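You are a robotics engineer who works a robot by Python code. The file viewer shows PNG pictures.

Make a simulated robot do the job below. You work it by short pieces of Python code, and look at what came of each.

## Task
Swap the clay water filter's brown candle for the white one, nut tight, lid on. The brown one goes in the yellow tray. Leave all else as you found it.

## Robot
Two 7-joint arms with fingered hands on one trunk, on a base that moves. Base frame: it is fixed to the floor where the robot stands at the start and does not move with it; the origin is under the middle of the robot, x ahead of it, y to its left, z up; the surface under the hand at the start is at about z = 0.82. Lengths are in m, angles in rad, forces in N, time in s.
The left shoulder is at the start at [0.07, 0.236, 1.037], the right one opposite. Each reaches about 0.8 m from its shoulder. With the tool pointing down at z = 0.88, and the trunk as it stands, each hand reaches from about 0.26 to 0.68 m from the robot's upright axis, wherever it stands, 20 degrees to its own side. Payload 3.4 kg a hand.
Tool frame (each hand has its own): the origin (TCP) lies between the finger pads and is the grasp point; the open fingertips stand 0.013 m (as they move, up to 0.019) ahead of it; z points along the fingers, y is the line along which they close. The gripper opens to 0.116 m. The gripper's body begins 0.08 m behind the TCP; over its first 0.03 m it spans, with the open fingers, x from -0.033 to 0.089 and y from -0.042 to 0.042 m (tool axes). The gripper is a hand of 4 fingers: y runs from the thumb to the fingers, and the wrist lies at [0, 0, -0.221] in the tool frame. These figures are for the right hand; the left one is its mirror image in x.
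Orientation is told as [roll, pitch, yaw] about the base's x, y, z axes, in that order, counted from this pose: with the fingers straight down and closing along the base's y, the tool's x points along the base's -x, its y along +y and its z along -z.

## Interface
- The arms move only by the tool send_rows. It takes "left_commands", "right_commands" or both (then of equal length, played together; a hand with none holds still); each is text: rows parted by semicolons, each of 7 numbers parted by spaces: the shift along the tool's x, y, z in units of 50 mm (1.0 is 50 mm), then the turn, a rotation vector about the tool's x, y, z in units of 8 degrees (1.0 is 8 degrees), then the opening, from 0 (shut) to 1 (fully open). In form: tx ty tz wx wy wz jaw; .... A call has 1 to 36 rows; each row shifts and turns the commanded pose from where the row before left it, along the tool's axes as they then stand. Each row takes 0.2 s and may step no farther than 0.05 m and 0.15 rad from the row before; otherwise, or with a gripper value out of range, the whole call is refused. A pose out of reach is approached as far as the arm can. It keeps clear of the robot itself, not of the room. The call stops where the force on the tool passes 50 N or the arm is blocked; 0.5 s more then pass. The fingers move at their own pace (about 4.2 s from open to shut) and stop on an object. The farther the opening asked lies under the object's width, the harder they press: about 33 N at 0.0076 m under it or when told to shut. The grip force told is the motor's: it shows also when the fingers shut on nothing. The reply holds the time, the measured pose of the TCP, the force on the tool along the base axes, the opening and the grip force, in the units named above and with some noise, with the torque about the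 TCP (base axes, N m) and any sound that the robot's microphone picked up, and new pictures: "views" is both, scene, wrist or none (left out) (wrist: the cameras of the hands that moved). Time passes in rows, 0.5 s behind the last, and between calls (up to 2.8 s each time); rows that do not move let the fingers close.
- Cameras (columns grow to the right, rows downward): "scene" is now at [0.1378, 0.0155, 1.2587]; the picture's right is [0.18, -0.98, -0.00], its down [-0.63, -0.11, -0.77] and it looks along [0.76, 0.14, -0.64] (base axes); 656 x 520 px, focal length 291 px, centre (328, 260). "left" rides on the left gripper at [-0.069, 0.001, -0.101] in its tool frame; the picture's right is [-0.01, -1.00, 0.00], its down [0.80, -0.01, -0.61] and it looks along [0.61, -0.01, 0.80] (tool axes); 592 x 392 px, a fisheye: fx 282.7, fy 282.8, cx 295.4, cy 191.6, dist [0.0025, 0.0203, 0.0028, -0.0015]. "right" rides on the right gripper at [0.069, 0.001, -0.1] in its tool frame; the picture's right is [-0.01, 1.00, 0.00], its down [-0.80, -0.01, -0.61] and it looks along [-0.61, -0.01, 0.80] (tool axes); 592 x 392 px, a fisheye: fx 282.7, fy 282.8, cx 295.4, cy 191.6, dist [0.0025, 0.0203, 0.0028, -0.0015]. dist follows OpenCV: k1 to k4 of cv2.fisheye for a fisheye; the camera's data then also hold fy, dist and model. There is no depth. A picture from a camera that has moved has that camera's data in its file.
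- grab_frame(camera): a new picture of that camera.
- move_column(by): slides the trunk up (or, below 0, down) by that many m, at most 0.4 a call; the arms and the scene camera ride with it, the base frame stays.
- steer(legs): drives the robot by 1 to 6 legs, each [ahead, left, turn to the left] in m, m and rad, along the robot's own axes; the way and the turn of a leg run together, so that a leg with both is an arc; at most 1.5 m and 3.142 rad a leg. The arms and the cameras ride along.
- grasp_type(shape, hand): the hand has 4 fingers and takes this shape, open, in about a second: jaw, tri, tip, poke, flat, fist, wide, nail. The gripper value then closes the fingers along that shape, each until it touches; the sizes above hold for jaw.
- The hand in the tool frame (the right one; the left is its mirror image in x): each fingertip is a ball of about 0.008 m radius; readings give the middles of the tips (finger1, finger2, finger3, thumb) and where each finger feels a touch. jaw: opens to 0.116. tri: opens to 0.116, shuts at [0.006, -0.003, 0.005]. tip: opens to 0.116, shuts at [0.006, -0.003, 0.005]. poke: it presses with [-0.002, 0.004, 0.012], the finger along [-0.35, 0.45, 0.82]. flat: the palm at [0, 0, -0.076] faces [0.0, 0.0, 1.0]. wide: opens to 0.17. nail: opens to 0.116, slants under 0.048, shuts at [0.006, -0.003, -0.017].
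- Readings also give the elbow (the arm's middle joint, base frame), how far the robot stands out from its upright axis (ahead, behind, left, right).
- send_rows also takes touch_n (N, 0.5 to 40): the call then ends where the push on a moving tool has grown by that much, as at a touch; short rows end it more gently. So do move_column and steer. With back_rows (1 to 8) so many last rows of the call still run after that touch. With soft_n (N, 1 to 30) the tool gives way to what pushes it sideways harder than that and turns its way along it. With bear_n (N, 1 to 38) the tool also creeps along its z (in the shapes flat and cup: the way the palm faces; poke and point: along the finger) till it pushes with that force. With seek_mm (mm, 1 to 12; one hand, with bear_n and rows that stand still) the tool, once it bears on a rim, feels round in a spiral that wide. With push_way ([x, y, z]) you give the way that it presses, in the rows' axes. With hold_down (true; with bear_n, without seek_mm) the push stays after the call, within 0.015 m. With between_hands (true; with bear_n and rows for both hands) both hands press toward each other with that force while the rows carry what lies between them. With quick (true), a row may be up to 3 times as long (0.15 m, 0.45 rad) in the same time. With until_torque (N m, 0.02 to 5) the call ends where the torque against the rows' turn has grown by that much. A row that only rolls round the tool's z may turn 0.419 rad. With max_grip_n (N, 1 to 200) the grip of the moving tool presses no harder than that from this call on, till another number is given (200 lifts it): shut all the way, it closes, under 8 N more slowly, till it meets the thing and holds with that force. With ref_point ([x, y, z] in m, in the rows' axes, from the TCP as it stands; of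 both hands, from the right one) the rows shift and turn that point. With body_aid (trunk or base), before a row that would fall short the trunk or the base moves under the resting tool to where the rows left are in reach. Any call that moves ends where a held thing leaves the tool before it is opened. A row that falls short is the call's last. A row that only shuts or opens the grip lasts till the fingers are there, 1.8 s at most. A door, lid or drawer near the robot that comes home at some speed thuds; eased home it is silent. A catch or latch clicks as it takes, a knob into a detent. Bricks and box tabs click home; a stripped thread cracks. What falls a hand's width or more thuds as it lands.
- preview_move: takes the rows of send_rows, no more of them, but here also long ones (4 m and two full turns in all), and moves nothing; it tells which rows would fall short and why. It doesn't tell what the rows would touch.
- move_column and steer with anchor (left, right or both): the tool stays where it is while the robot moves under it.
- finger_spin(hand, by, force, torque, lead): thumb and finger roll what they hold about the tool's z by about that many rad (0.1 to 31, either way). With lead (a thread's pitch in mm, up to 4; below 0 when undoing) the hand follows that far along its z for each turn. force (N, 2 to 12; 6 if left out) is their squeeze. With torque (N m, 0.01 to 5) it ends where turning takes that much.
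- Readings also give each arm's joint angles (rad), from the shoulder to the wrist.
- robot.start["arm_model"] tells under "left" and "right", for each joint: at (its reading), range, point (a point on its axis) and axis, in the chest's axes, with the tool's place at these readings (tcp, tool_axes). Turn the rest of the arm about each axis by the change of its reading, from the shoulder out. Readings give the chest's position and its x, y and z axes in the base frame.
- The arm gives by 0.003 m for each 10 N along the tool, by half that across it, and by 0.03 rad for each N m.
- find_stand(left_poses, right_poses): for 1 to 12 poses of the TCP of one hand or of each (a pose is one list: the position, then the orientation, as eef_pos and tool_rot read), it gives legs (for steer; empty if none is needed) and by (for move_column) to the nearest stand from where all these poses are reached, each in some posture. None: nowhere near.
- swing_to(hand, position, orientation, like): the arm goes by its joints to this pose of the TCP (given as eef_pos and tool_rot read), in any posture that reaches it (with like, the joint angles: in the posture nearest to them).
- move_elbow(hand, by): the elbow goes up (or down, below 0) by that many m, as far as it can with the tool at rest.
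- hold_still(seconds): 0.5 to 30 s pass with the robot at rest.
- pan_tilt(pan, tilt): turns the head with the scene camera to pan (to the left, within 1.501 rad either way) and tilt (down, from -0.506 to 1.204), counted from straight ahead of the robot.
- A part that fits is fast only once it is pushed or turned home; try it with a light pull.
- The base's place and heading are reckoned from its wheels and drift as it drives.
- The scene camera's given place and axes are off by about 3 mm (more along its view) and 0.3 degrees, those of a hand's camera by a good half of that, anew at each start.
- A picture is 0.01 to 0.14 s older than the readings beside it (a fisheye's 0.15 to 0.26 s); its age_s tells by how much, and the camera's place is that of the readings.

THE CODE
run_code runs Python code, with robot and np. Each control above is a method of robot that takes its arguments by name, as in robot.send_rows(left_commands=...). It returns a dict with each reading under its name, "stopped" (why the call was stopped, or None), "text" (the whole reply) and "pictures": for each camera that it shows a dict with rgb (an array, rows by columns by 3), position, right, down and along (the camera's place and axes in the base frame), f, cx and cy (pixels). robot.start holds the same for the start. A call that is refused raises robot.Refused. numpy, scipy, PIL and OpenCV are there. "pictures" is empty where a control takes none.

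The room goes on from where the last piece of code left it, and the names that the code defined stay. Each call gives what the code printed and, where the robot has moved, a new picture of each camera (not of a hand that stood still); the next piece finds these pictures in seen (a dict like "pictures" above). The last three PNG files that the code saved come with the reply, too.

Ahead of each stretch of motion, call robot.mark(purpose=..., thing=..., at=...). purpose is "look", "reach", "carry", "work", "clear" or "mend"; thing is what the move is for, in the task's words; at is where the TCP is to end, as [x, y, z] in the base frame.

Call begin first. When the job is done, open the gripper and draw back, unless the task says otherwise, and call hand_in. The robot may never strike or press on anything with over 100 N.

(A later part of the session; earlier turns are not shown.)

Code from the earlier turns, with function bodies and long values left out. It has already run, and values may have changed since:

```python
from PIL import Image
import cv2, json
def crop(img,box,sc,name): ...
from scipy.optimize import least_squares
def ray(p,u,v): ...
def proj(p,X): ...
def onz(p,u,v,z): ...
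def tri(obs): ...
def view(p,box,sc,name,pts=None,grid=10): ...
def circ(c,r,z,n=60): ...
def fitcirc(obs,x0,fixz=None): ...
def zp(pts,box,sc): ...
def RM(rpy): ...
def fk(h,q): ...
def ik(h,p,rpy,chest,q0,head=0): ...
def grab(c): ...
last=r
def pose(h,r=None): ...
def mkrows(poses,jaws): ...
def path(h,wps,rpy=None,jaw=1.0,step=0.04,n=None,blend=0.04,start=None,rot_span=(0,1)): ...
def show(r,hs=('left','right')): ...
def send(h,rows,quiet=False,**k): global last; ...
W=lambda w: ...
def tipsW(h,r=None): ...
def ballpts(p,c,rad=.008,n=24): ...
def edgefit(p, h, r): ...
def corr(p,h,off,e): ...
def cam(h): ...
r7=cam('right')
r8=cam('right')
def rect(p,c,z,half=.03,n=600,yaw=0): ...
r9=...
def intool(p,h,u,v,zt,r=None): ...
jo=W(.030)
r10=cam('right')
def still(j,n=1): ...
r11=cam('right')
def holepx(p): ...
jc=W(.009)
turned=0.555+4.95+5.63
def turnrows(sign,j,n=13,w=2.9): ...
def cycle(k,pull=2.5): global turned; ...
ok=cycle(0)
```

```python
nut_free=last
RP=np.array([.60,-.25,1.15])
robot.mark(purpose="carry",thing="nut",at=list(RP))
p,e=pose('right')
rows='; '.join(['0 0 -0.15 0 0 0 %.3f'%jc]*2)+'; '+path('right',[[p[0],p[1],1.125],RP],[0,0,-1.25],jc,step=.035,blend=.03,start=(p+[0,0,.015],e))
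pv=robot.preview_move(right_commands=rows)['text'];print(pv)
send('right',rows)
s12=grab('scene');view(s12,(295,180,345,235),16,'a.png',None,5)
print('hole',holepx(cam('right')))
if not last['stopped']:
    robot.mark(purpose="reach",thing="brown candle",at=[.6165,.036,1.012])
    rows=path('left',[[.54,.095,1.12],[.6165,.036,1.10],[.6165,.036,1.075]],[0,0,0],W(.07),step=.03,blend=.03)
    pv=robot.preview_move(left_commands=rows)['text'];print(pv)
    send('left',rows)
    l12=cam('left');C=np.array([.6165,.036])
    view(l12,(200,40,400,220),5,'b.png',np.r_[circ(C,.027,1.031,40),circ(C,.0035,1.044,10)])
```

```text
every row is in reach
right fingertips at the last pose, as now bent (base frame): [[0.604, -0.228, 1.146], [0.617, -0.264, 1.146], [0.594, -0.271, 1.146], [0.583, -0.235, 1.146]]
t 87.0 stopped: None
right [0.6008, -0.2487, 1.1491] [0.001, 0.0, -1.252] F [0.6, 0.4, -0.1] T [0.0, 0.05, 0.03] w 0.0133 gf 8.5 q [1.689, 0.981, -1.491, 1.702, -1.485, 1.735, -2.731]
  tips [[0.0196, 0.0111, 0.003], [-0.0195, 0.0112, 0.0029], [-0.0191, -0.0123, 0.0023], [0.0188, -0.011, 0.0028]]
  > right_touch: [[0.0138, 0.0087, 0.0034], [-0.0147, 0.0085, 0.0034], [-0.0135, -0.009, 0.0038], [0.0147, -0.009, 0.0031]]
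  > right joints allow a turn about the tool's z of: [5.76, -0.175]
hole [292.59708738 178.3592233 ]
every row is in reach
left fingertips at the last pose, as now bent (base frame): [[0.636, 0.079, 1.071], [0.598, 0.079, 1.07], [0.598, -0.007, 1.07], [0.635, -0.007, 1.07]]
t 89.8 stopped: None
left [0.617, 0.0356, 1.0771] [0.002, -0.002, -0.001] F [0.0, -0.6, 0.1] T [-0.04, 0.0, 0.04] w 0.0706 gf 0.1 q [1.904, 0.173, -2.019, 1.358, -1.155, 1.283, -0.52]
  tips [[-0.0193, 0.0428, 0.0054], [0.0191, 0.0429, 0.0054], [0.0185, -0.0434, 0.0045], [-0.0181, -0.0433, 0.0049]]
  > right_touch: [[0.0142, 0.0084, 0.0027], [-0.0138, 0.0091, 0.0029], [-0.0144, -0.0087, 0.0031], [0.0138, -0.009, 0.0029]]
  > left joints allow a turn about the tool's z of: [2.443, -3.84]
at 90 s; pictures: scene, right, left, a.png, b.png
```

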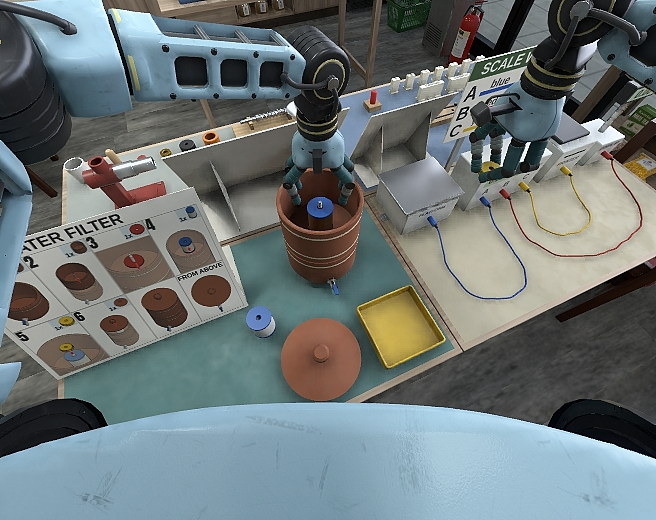

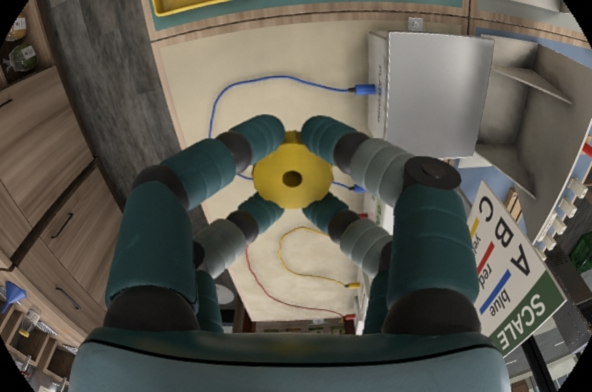

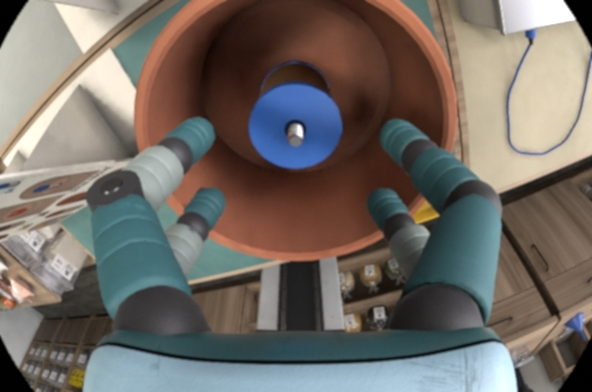

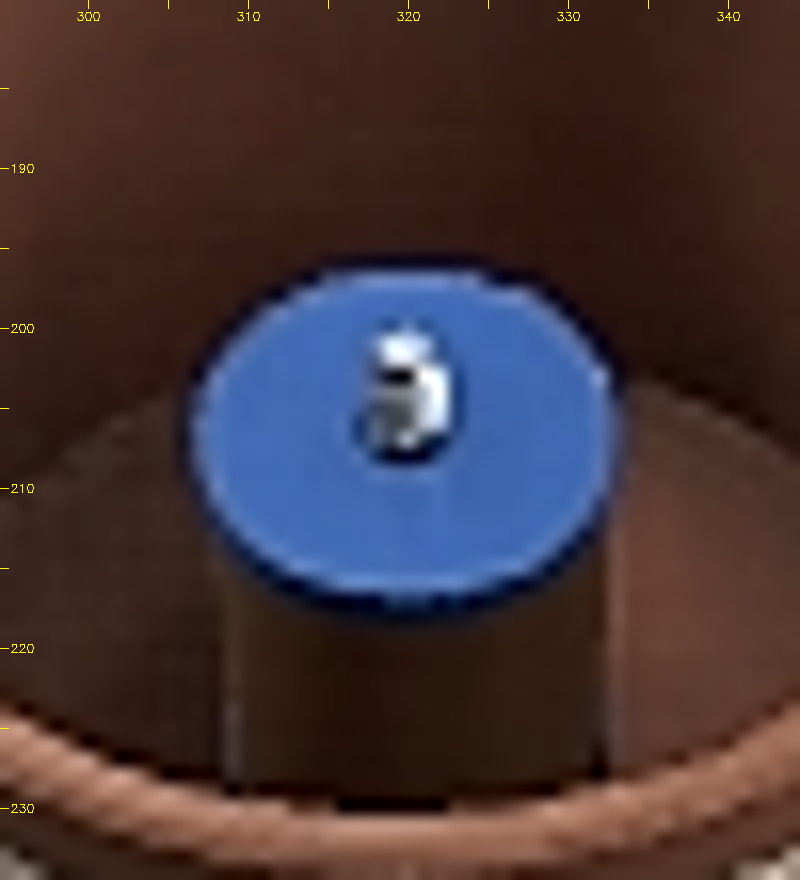

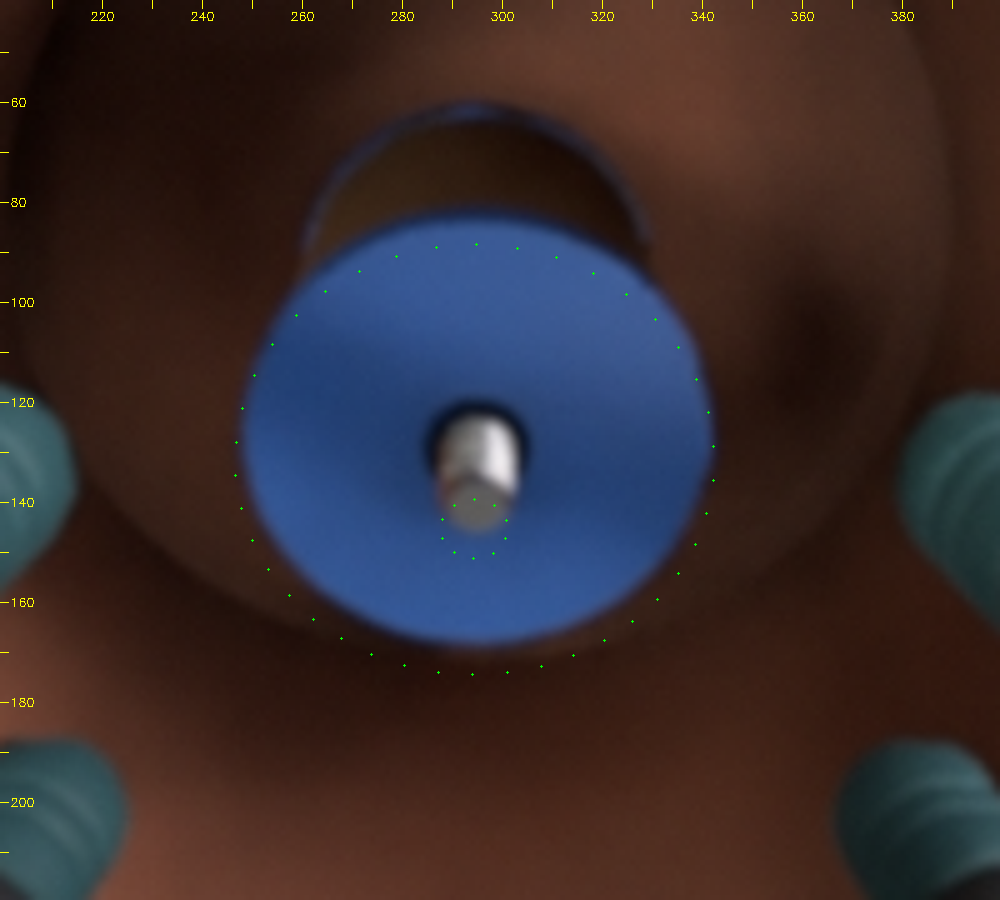

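```python
rows=path('left',[[.6178,.0357,1.014]],[0,0,0],W(.054),step=.015)
jk=W(.031)
send('left',rows+'; '+still(jk)[0],max_grip_n=15)
brown_grasp=last
l13=cam('left');view(l13,(200,80,400,260),5,'b.png')
def fit_touch(h,r=None,key='_touch'):
    T=np.array((r or last)[h+key]);s=least_squares(lambda x:np.linalg.norm(T[:,:2]-x[:2],axis=1)-x[2],[0,0,.02]);return s.x.round(4)
print(fit_touch('left'),fit_touch('left',key='_fingertips'))
```

```text
t 92.7 stopped: None
left [0.6183, 0.0361, 1.0106] [0.002, -0.002, 0.001] F [0.2, -0.6, -0.1] T [0.05, 0.04, 0.02] w 0.0354 gf 15.3 q [1.803, 0.14, -2.094, 1.33, -1.21, 1.166, -0.515]
  tips [[-0.0185, 0.0255, 0.0045], [0.0187, 0.0252, 0.0038], [0.0189, -0.0266, 0.0045], [-0.019, -0.0256, 0.0035]]
  > left_touch: [[-0.0159, 0.0213, 0.005], [0.0166, 0.0211, 0.0041], [0.0157, -0.0207, 0.0044], [-0.0156, -0.0209, 0.0048]]
  > right_touch: [[0.0136, 0.0087, 0.0043], [-0.0141, 0.0095, 0.0037], [-0.0132, -0.0089, 0.0031], [0.0137, -0.0091, 0.0028]]
  > left joints allow a turn about the tool's z of: [2.443, -3.665]
[0.0001 0.0004 0.0264] [ 0.0003 -0.0005  0.0319]
at 93 s; pictures: scene, left, b.png
```

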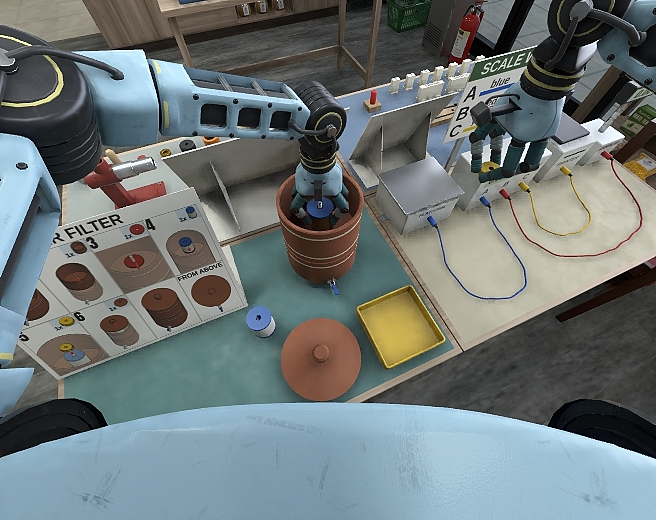

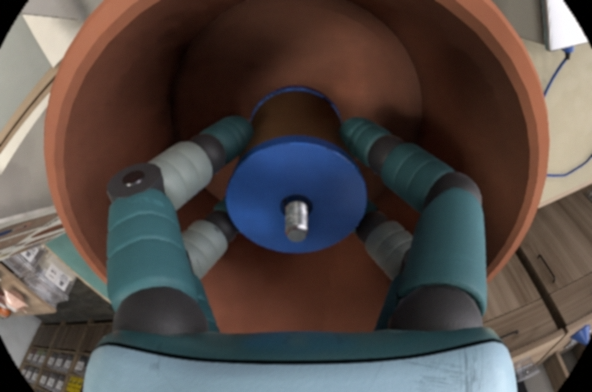

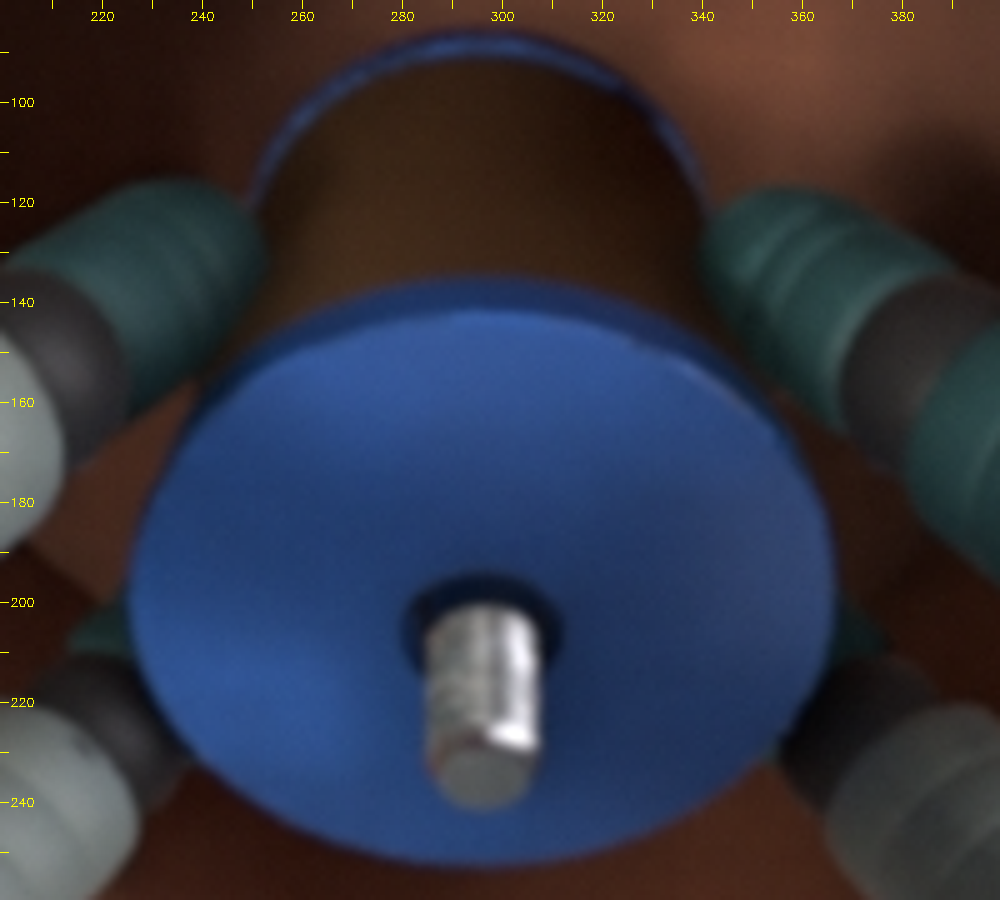

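```python
TR=np.array([.435,-.135])
robot.mark(purpose="carry",thing="brown candle",at=[*TR,.872])
p,e=pose('left')
send('left','; '.join(['0 0 -0.1 0 0 0 %.3f'%jk]*2),touch_n=8)
if not last['stopped']:
    send('left',path('left',[p+[0,0,.118]],e,jk,step=.014,start=(p+[0,0,.01],e)))
    brown_up=last
    l14=cam('left');s14=grab('scene')
    view(l14,(200,0,400,260),4,'b.png');view(s14,(270,150,370,250),9,'a.png',None,5)
```

```text
t 93.7 stopped: None
left [0.6192, 0.0357, 1.0217] [0.0, -0.002, -0.001] F [-0.8, 0.2, -2.1] T [-0.05, -0.01, 0.0] w 0.0359 gf 14.8 q [1.819, 0.147, -2.084, 1.335, -1.201, 1.183, -0.517]
  tips [[-0.0185, 0.0255, 0.0045], [0.0187, 0.0252, 0.0038], [0.0189, -0.0266, 0.0045], [-0.019, -0.0256, 0.0035]]
  > left_touch: [[-0.0167, 0.0209, 0.0047], [0.016, 0.0207, 0.0039], [0.0155, -0.0205, 0.0038], [-0.0161, -0.0215, 0.0038]]
  > right_touch: [[0.0145, 0.0084, 0.003], [-0.0132, 0.0092, 0.0026], [-0.0137, -0.0089, 0.0031], [0.0135, -0.0088, 0.0033]]
  > left joints allow a turn about the tool's z of: [2.443, -3.665]
t 97.0 stopped: None
left [0.6174, 0.0361, 1.1314] [0.0, -0.002, -0.001] F [-0.7, 0.8, -0.9] T [0.0, 0.02, 0.01] w 0.0359 gf 15.4 q [1.984, 0.19, -1.96, 1.34, -1.105, 1.388, -0.543]
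  tips [[-0.0185, 0.0255, 0.0045], [0.0187, 0.0252, 0.0038], [0.0189, -0.0266, 0.0045], [-0.019, -0.0256, 0.0035]]
  > left_touch: [[-0.0154, 0.0209, 0.0049], [0.0151, 0.0207, 0.0035], [0.0161, -0.0206, 0.0041], [-0.0165, -0.0211, 0.0032]]
  > right_touch: [[0.0143, 0.0078, 0.0029], [-0.0134, 0.009, 0.0035], [-0.0136, -0.009, 0.003], [0.0143, -0.0094, 0.0032]]
  > left joints allow a turn about the tool's z of: [2.443, -3.84]
at 97 s; pictures: scene, left, b.png, a.png
```

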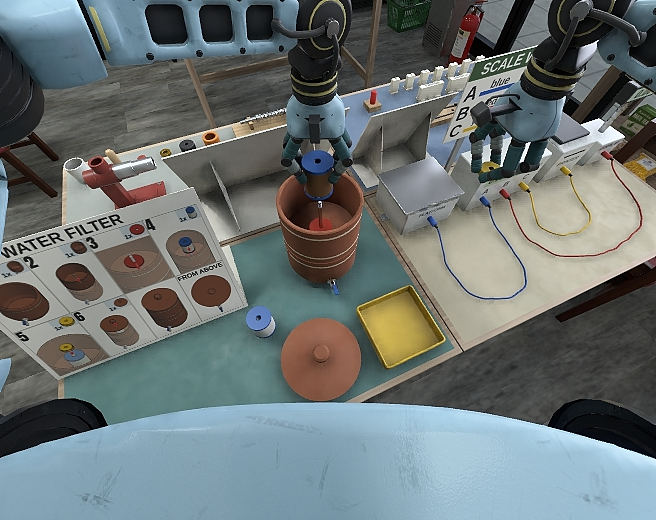

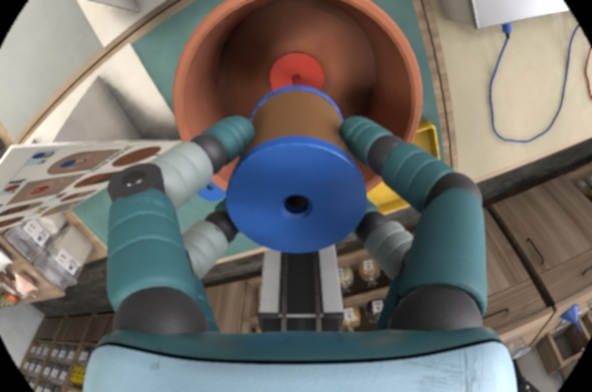

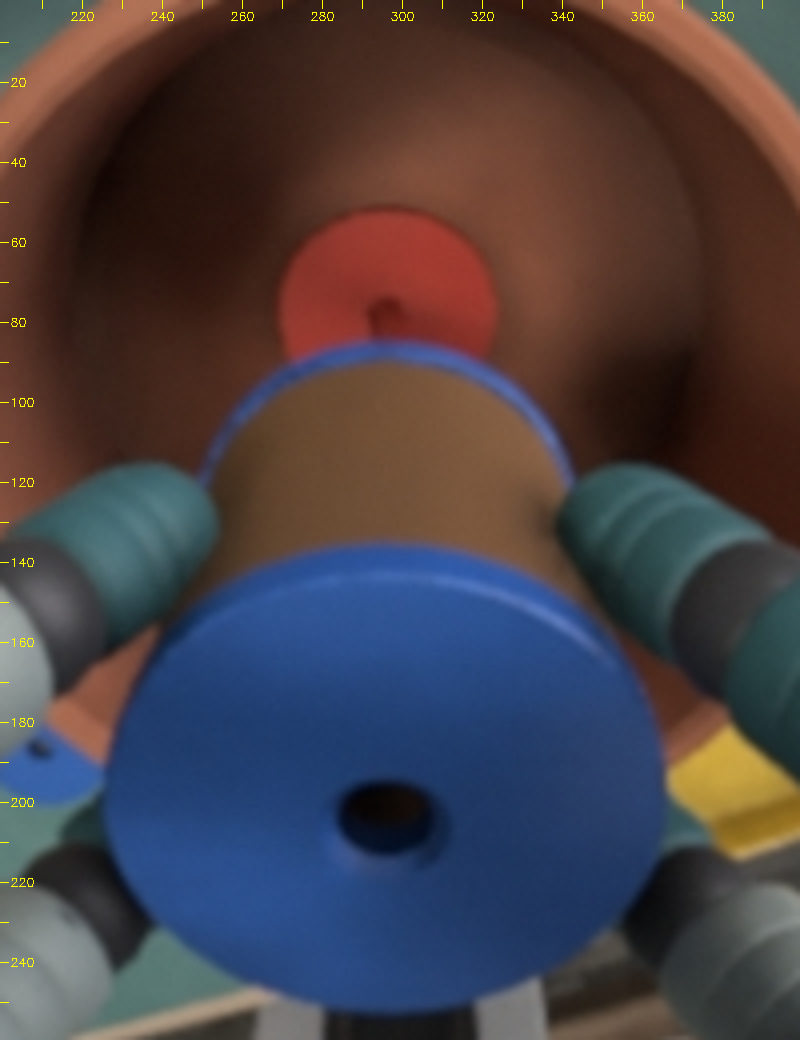

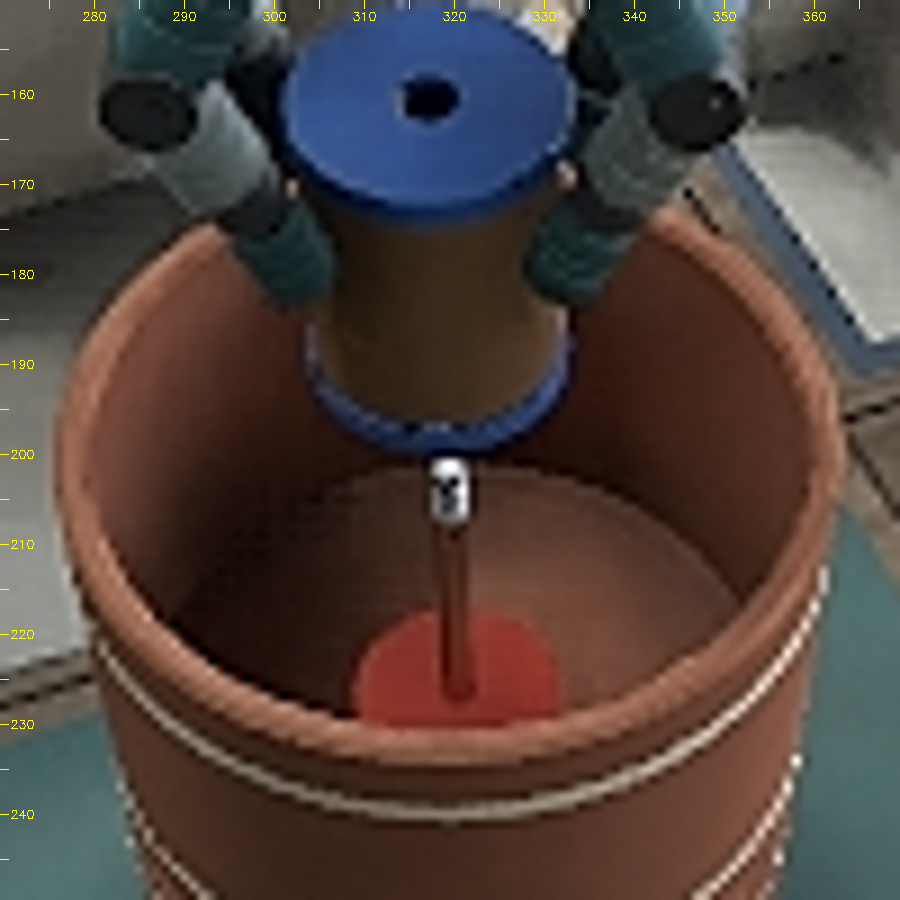

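```python
rows=path('left',[[.475,-.095,1.13],[*TR,1.0],[*TR,.888]],[0,0,0],jk,step=.04,blend=.05)
pv=robot.preview_move(left_commands=rows+'; 0 0 0.4 0 0 0 %.3f'%jk)['text'];print(pv)
if pv.startswith('every'):
    send('left',rows)
    if not last['stopped']:
        send('left','; '.join(['0 0 0.06 0 0 0 %.3f'%jk]*9),touch_n=3)
```

```text
every row is in reach
left fingertips at the last pose, as now bent (base frame): [[0.455, -0.111, 0.862], [0.417, -0.111, 0.863], [0.417, -0.162, 0.863], [0.455, -0.161, 0.863]]
t 100.2 stopped: None
left [0.4337, -0.1369, 0.8853] [0.001, 0.004, 0.001] F [0.0, -0.4, -2.4] T [0.02, 0.02, 0.0] w 0.0361 gf 15.5 q [1.335, -0.312, -1.974, 1.255, -1.693, 1.192, 0.066]
  tips [[-0.0185, 0.0255, 0.0045], [0.0193, 0.0264, 0.0036], [0.0194, -0.025, 0.0044], [-0.0175, -0.0243, 0.0042]]
  > left_touch: [[-0.0166, 0.0209, 0.005], [0.0166, 0.0205, 0.0034], [0.0163, -0.021, 0.0036], [-0.0161, -0.0206, 0.0048]]
  > right_touch: [[0.0144, 0.008, 0.0031], [-0.0141, 0.0087, 0.003], [-0.0133, -0.0092, 0.0022], [0.0139, -0.0085, 0.0031]]
  > left joints allow a turn about the tool's z of: [2.967, -2.967]
t 102.0 stopped: stopped in row 7 (left hand): the force on the tool changed by as much as was asked; the commanded pose now lies on the row's line, as far along as the tool got
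left [0.4358, -0.1361, 0.8749] [0.003, 0.004, 0.001] F [0.1, 0.5, -0.8] T [0.0, -0.01, 0.01] w 0.0362 gf 14.8 q [1.307, -0.321, -1.995, 1.223, -1.705, 1.173, 0.058]
  tips [[-0.0192, 0.0248, 0.0038], [0.0194, 0.0251, 0.0043], [0.019, -0.0257, 0.0044], [-0.0193, -0.0248, 0.0043]]
  > left_touch: [[-0.0162, 0.0203, 0.004], [0.0159, 0.0211, 0.0035], [0.0157, -0.0208, 0.0044], [-0.0157, -0.0211, 0.004]]
  > right_touch: [[0.0144, 0.0076, 0.0028], [-0.0144, 0.0091, 0.0027], [-0.0143, -0.0093, 0.0031], [0.014, -0.0091, 0.0026]]
  > left joints allow a turn about the tool's z of: [2.967, -2.967]
  > stopped in row 7 (left hand): the force on the tool changed by as much as was asked; the commanded pose now lies on the row's line, as far along as the tool got
at 102 s; pictures: scene, left
```

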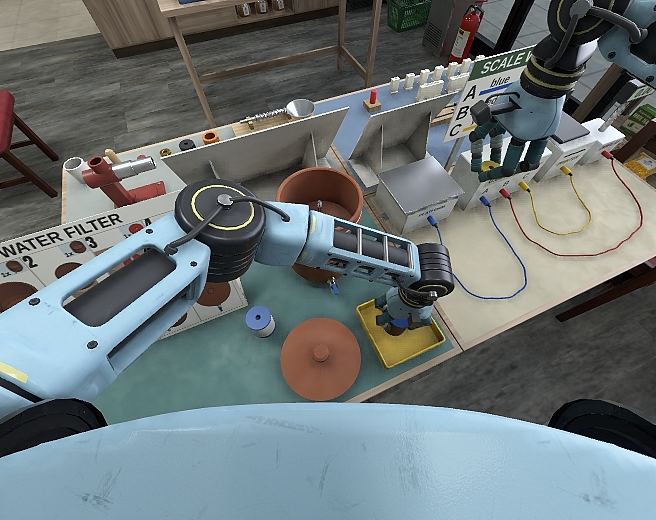

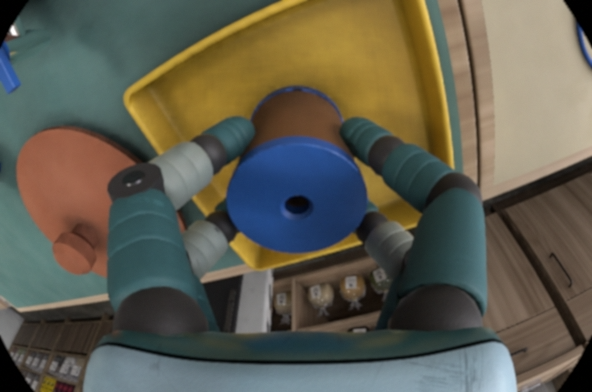

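```python
WC=np.array([.432,.169])
p,e=pose('left'); jw=W(.056)
robot.mark(purpose="clear",thing="brown candle",at=[p[0],p[1],.94])
send('left',still(jw)[0],quiet=True)
robot.mark(purpose="reach",thing="white candle",at=[*WC,.869])
rows=path('left',[[p[0],p[1],.955],[WC[0],WC[1],.955],[*WC,.925]],[0,0,0],jw,step=.035,blend=.035)
pv=robot.preview_move(left_commands=rows)['text'];print(pv)
send('left',rows)
l15=cam('left');s15=grab('scene')
view(l15,(200,40,400,220),5,'b.png',np.r_[circ(WC,.027,.888,40)])
```

```text
every row is in reach
left fingertips at the last pose, as now bent (base frame): [[0.449, 0.206, 0.919], [0.411, 0.205, 0.919], [0.411, 0.133, 0.919], [0.449, 0.134, 0.92]]
t 107.1 stopped: None
left [0.4303, 0.1702, 0.9234] [0.001, 0.004, 0.001] F [0.1, 0.4, 0.2] T [-0.02, 0.0, 0.0] w 0.0557 gf 0.0 q [1.627, 0.803, -2.176, 2.255, -1.922, 1.115, -0.047]
  tips [[-0.0187, 0.0363, 0.0037], [0.0194, 0.0358, 0.0042], [0.0195, -0.036, 0.0039], [-0.0191, -0.0352, 0.0038]]
  > right_touch: [[0.0144, 0.0077, 0.0026], [-0.014, 0.0092, 0.0021], [-0.0134, -0.0086, 0.0038], [0.014, -0.0088, 0.0032]]
  > left joints allow a turn about the tool's z of: [2.967, -3.142]
at 107 s; pictures: scene, left, b.png
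```

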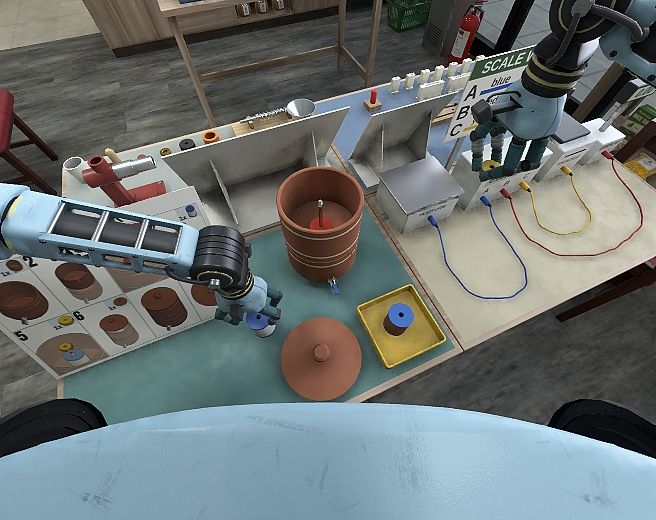

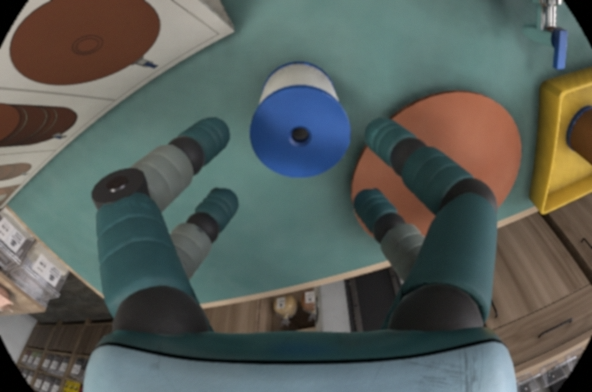

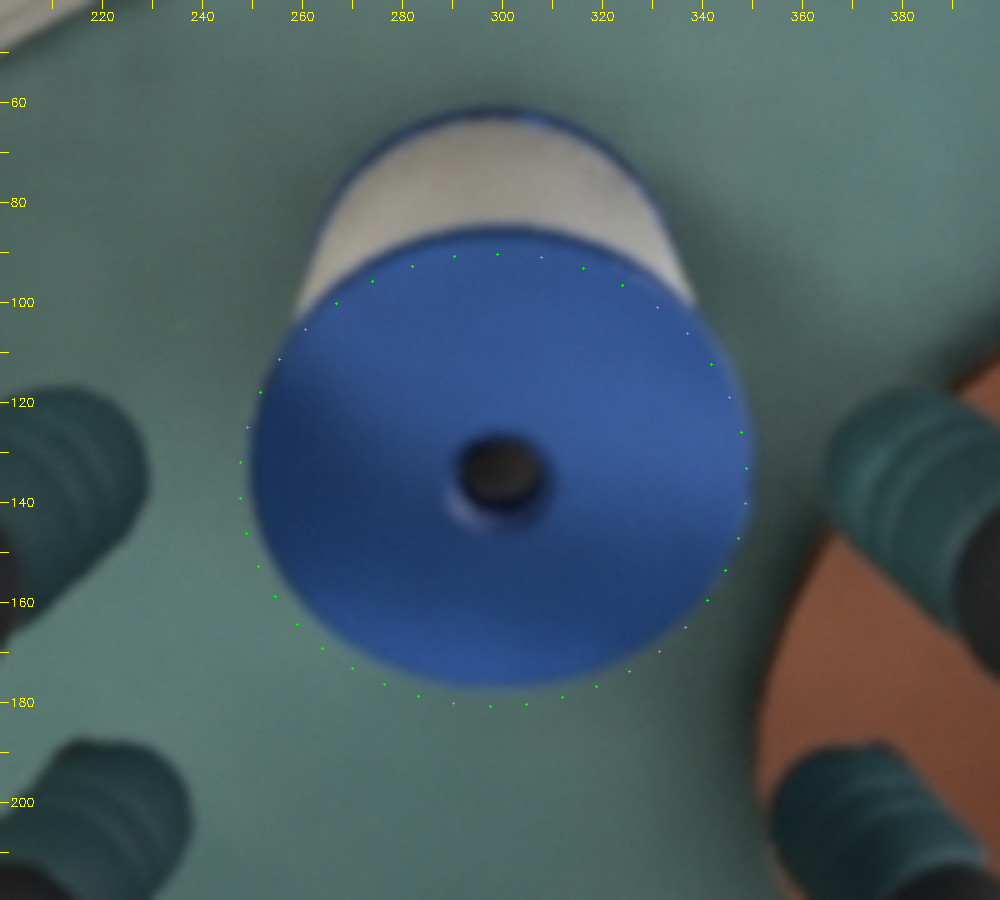

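```python
rows=path('left',[[.4325,.1684,.871]],[0,0,0],W(.054),step=.015)
send('left',rows+'; '+still(jk)[0],max_grip_n=15)
l16=cam('left')
print(fit_touch('left'),fit_touch('left',key='_fingertips'))
def cmp(a,b,box,sc,name):
    A=np.array(Image.fromarray(a['rgb']).crop(box).resize(((box[2]-box[0])*sc,(box[3]-box[1])*sc),Image.BICUBIC))
    B=np.array(Image.fromarray(b['rgb']).crop(box).resize(((box[2]-box[0])*sc,(box[3]-box[1])*sc),Image.BICUBIC))
    E=cv2.Canny(cv2.GaussianBlur(B,(0,0),2),14,30); A[E>0]=(0,255,0); Image.fromarray(A).save(name)
cmp(l16,l14,(200,70,400,260),5,'b.png')
```

```text
t 109.8 stopped: None
left [0.4342, 0.1678, 0.8716] [0.0, -0.006, 0.003] F [0.2, 0.2, -0.6] T [0.04, 0.0, -0.01] w 0.0376 gf 10.2 q [1.508, 0.723, -2.225, 2.124, -2.039, 1.023, -0.016]
  tips [[-0.0192, 0.0233, 0.0043], [0.0194, 0.0268, 0.0032], [0.0188, -0.0266, 0.0042], [-0.0184, -0.0238, 0.0042]]
  > left_touch: [[-0.0162, 0.0199, 0.0044], [0.0165, 0.0219, 0.0047], [0.0163, -0.0217, 0.0039], [-0.0165, -0.02, 0.0044]]
  > right_touch: [[0.0147, 0.0072, 0.0033], [-0.014, 0.009, 0.0031], [-0.0137, -0.0083, 0.0029], [0.0141, -0.009, 0.0033]]
  > left joints allow a turn about the tool's z of: [3.142, -3.316]
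[0.0012 0.     0.0266] [0.0022 0.0002 0.0316]
at 110 s; pictures: scene, left, b.png
```

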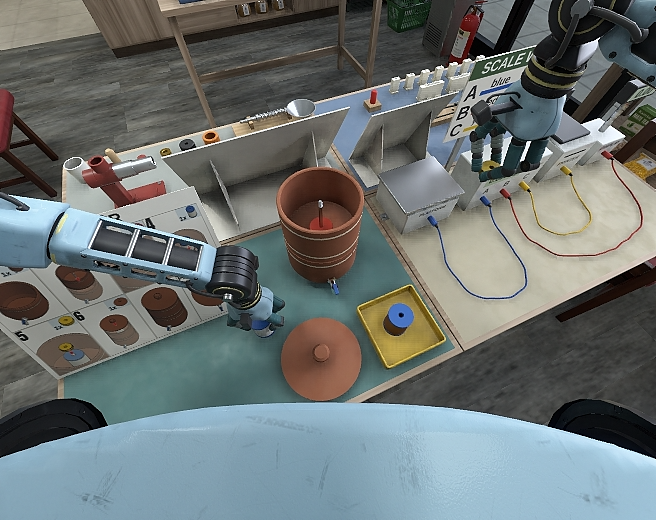

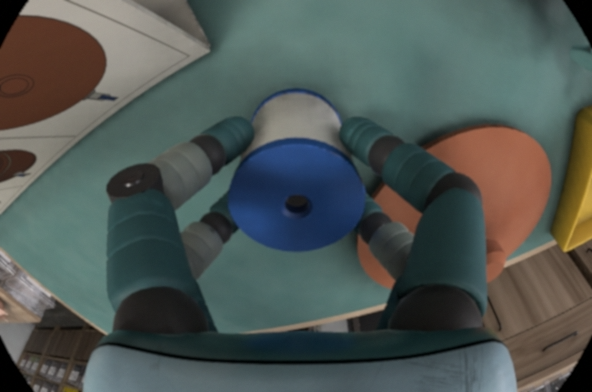

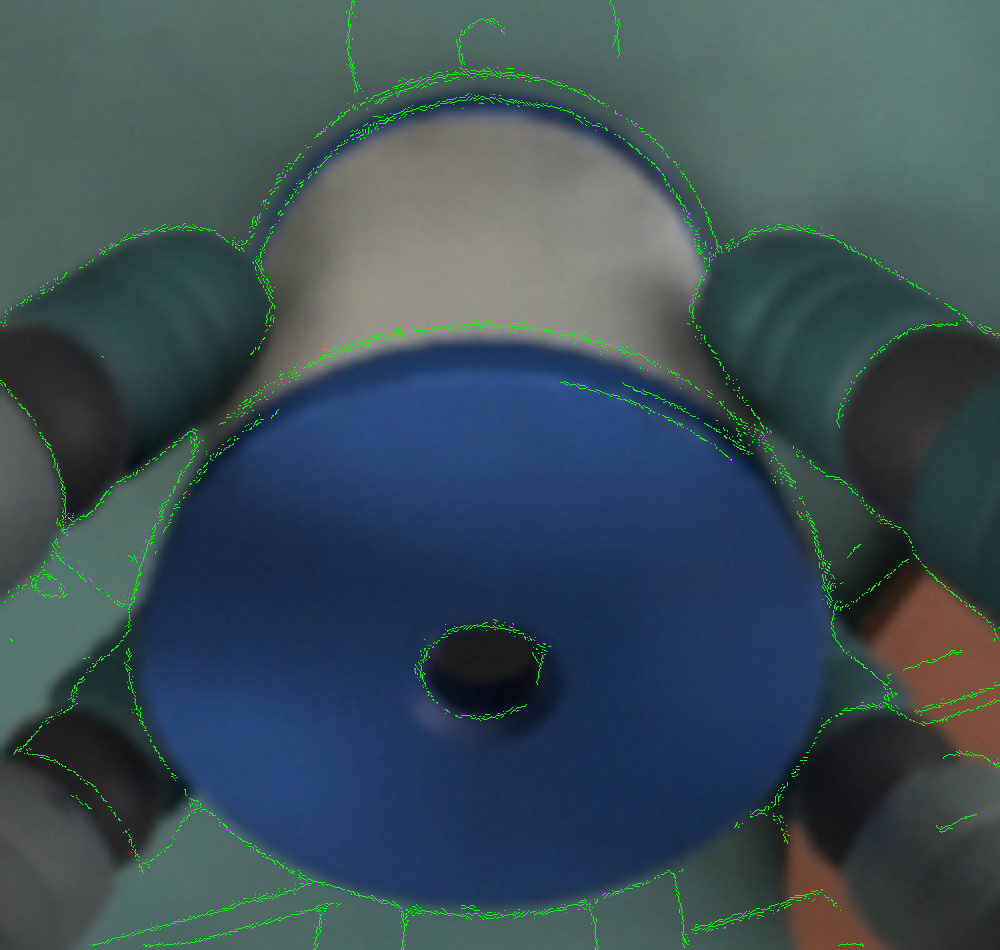

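```python
ST=np.array([.619,.036])
robot.mark(purpose="carry",thing="white candle",at=[*ST,1.013])
p,e=pose('left')
rows=path('left',[p+[0,0,.1],[.475,.14,1.14],[*ST,1.14],[*ST,1.105]],[0,0,0],jk,step=.035,blend=.05)
pv=robot.preview_move(left_commands=rows)['text'];print(pv)
send('left',rows)
l17=cam('left');s17=grab('scene')
print(fit_touch('left'),fit_touch('left',key='_fingertips'))
cmp(l17,l14,(200,40,400,260),4,'b.png');view(s17,(270,150,370,250),9,'a.png',None,5)
```

```text
every row is in reach
left fingertips at the last pose, as now bent (base frame): [[0.637, 0.06, 1.101], [0.599, 0.063, 1.101], [0.599, 0.009, 1.101], [0.637, 0.012, 1.101]]
t 114.2 stopped: None
left [0.6189, 0.0364, 1.1071] [-0.003, -0.002, 0.002] F [-0.5, 0.7, -1.1] T [-0.01, -0.02, 0.01] w 0.0371 gf 14.9 q [1.82, 0.229, -1.801, 1.351, -1.297, 1.454, -0.492]
  tips [[-0.0192, 0.0233, 0.0043], [0.0194, 0.0268, 0.0032], [0.0188, -0.0266, 0.0042], [-0.0188, -0.0242, 0.0039]]
  > left_touch: [[-0.0163, 0.0191, 0.0045], [0.0156, 0.0224, 0.004], [0.016, -0.022, 0.0037], [-0.0157, -0.0197, 0.0033]]
  > right_touch: [[0.0135, 0.0083, 0.0028], [-0.0127, 0.0091, 0.0034], [-0.0136, -0.0087, 0.0037], [0.0142, -0.0092, 0.0031]]
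  > left joints allow a turn about the tool's z of: [2.443, -3.84]
[0.0017 0.     0.0263] [0.002  0.     0.0317]
at 114 s; pictures: scene, left, b.png, a.png
```

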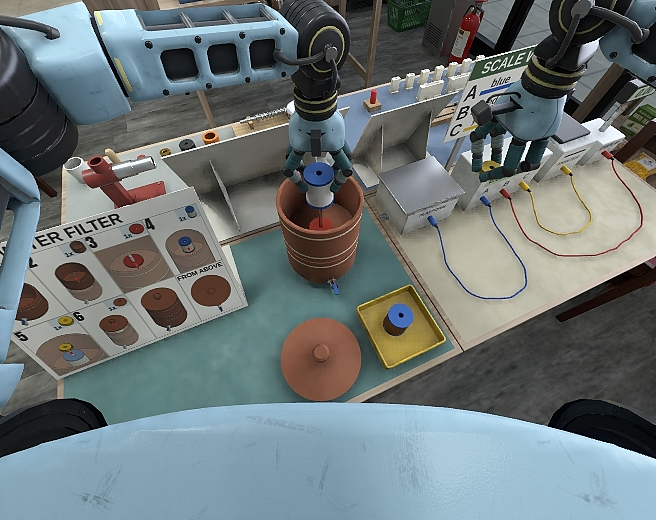

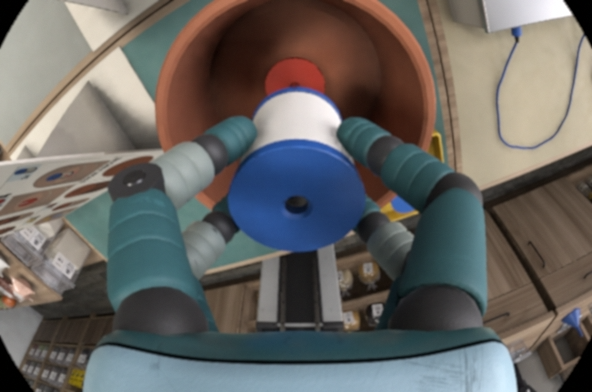

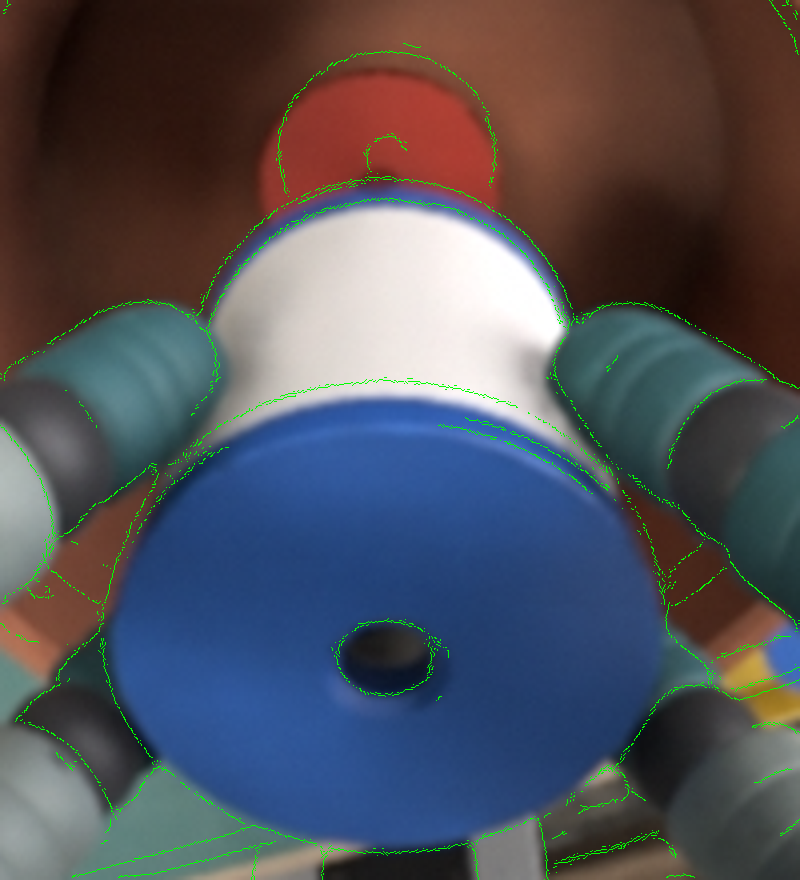

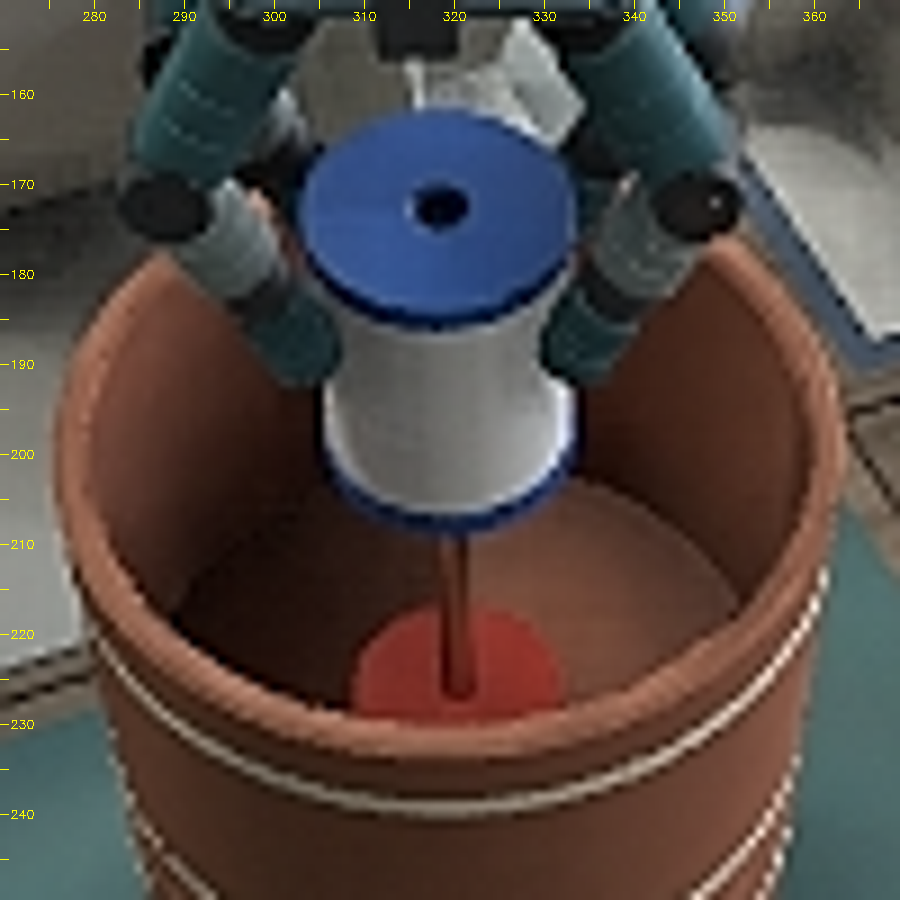

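```python
rows=['-0.014 0.010 0.08 0 0 0 %.3f'%jk]+['0 0 0.1 0 0 0 %.3f'%jk]*19
send('left','; '.join(rows),touch_n=5)
l18=cam('left');cmp(l18,l13,(200,40,400,260),4,'b.png')
```

```text
t 118.9 stopped: stopped in row 20 (left hand): the force on the tool changed by as much as was asked; the commanded pose now lies on the row's line, as far along as the tool got
left [0.6186, 0.0368, 1.0143] [-0.003, -0.002, 0.002] F [2.6, -1.8, 0.2] T [-0.02, 0.05, 0.0] w 0.0368 gf 14.9 q [1.681, 0.204, -1.904, 1.337, -1.391, 1.29, -0.48]
  tips [[-0.0192, 0.0233, 0.0043], [0.0188, 0.026, 0.0036], [0.0188, -0.0266, 0.0042], [-0.0192, -0.0236, 0.004]]
  > left_touch: [[-0.0166, 0.0193, 0.0041], [0.0157, 0.0213, 0.0047], [0.0162, -0.023, 0.0034], [-0.0158, -0.0205, 0.0045]]
  > right_touch: [[0.014, 0.0071, 0.003], [-0.0137, 0.0092, 0.0029], [-0.0141, -0.0082, 0.0029], [0.0147, -0.0087, 0.0027]]
  > left joints allow a turn about the tool's z of: [2.443, -3.491]
  > stopped in row 20 (left hand): the force on the tool changed by as much as was asked; the commanded pose now lies on the row's line, as far along as the tool got
at 119 s; pictures: scene, left, b.png
```

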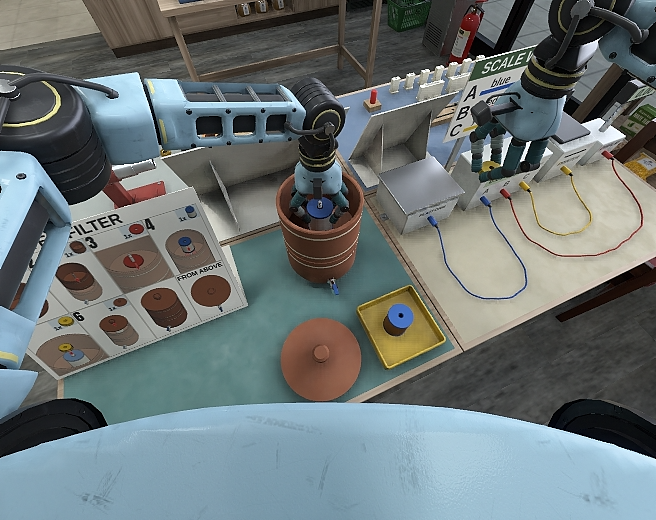

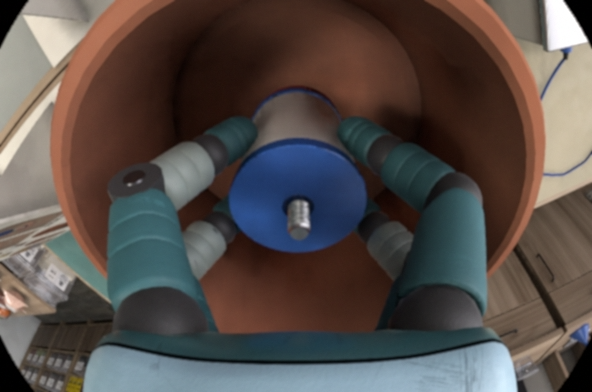

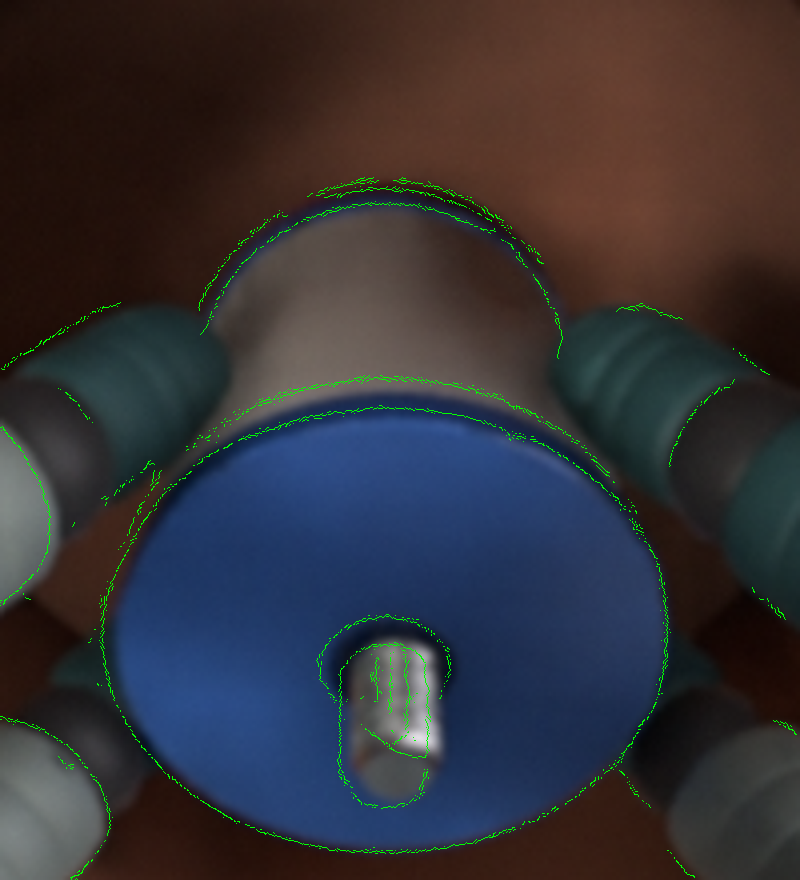

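```python
p,e=pose('left')
robot.mark(purpose="clear",thing="white candle",at=[.361,.035,.905])
rows=still(jw)[0]+'; '+path('left',[[p[0],p[1],1.105],[.44,.035,1.11],[.361,.035,.97],[.361,.035,.905]],[0,0,0],jw,step=.04,blend=.035)
pv=robot.preview_move(left_commands=rows)['text'];print(pv)
send('left',rows)
s19=grab('scene');cmp(s19,s12,(295,180,345,235),14,'a.png')
N=np.array([.6167,.0358])
robot.mark(purpose="carry",thing="nut",at=[*N,1.052])
rows=path('right',[[.614,.015,1.125],[*N,1.10],[*N,1.078]],[0,0,-.95],jc,step=.035,blend=.03)
pv=robot.preview_move(right_commands=rows)['text'];print(pv)
if pv.startswith('every') and not last['stopped']:
    send('right',rows)
    r19=cam('right');print(holepx(r19))
    view(r19,(200,40,400,220),5,'b.png',np.r_[circ(N,.027,1.031,40)])
    s20=grab('scene');view(s20,(290,165,350,235),14,'c.png',None,5)
```

```text
every row is in reach
left fingertips at the last pose, as now bent (base frame): [[0.38, 0.059, 0.901], [0.342, 0.061, 0.901], [0.342, 0.008, 0.901], [0.38, 0.011, 0.901]]
t 123.9 stopped: None
left [0.3612, 0.0351, 0.906] [0.0, 0.0, 0.002] F [-1.2, -0.2, -0.8] T [0.0, 0.0, 0.0] w 0.0559 gf 0.1 q [1.611, 0.155, -2.187, 2.135, -1.894, 1.044, 0.485]
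  tips [[-0.0179, 0.0355, 0.0042], [0.0194, 0.0357, 0.0043], [0.0198, -0.0361, 0.0055], [-0.0185, -0.0365, 0.0038]]
  > right_touch: [[0.0141, 0.0082, 0.0029], [-0.0138, 0.0092, 0.003], [-0.0142, -0.0089, 0.0034], [0.0132, -0.0089, 0.0031]]
  > left joints allow a turn about the tool's z of: [3.491, -3.316]
every row is in reach
right fingertips at the last pose, as now bent (base frame): [[0.615, 0.058, 1.074], [0.637, 0.027, 1.075], [0.619, 0.014, 1.075], [0.597, 0.045, 1.075]]
t 126.8 stopped: None
right [0.6162, 0.0363, 1.0782] [-0.005, -0.003, -0.95] F [0.0, -1.8, 0.0] T [0.03, 0.01, -0.02] w 0.0136 gf 8.5 q [1.604, 0.131, -1.593, 1.248, -1.538, 1.567, -2.644]
  tips [[0.0196, 0.0111, 0.003], [-0.0183, 0.0121, 0.0027], [-0.0191, -0.0123, 0.0023], [0.0188, -0.011, 0.0028]]
  > right_touch: [[0.014, 0.0087, 0.0028], [-0.014, 0.0089, 0.0032], [-0.0139, -0.009, 0.0032], [0.0138, -0.009, 0.0031]]
  > right joints allow a turn about the tool's z of: [5.585, -0.349]
[292.27692308 178.81538462]
at 127 s; pictures: scene, right, left, a.png, b.png, c.png
```

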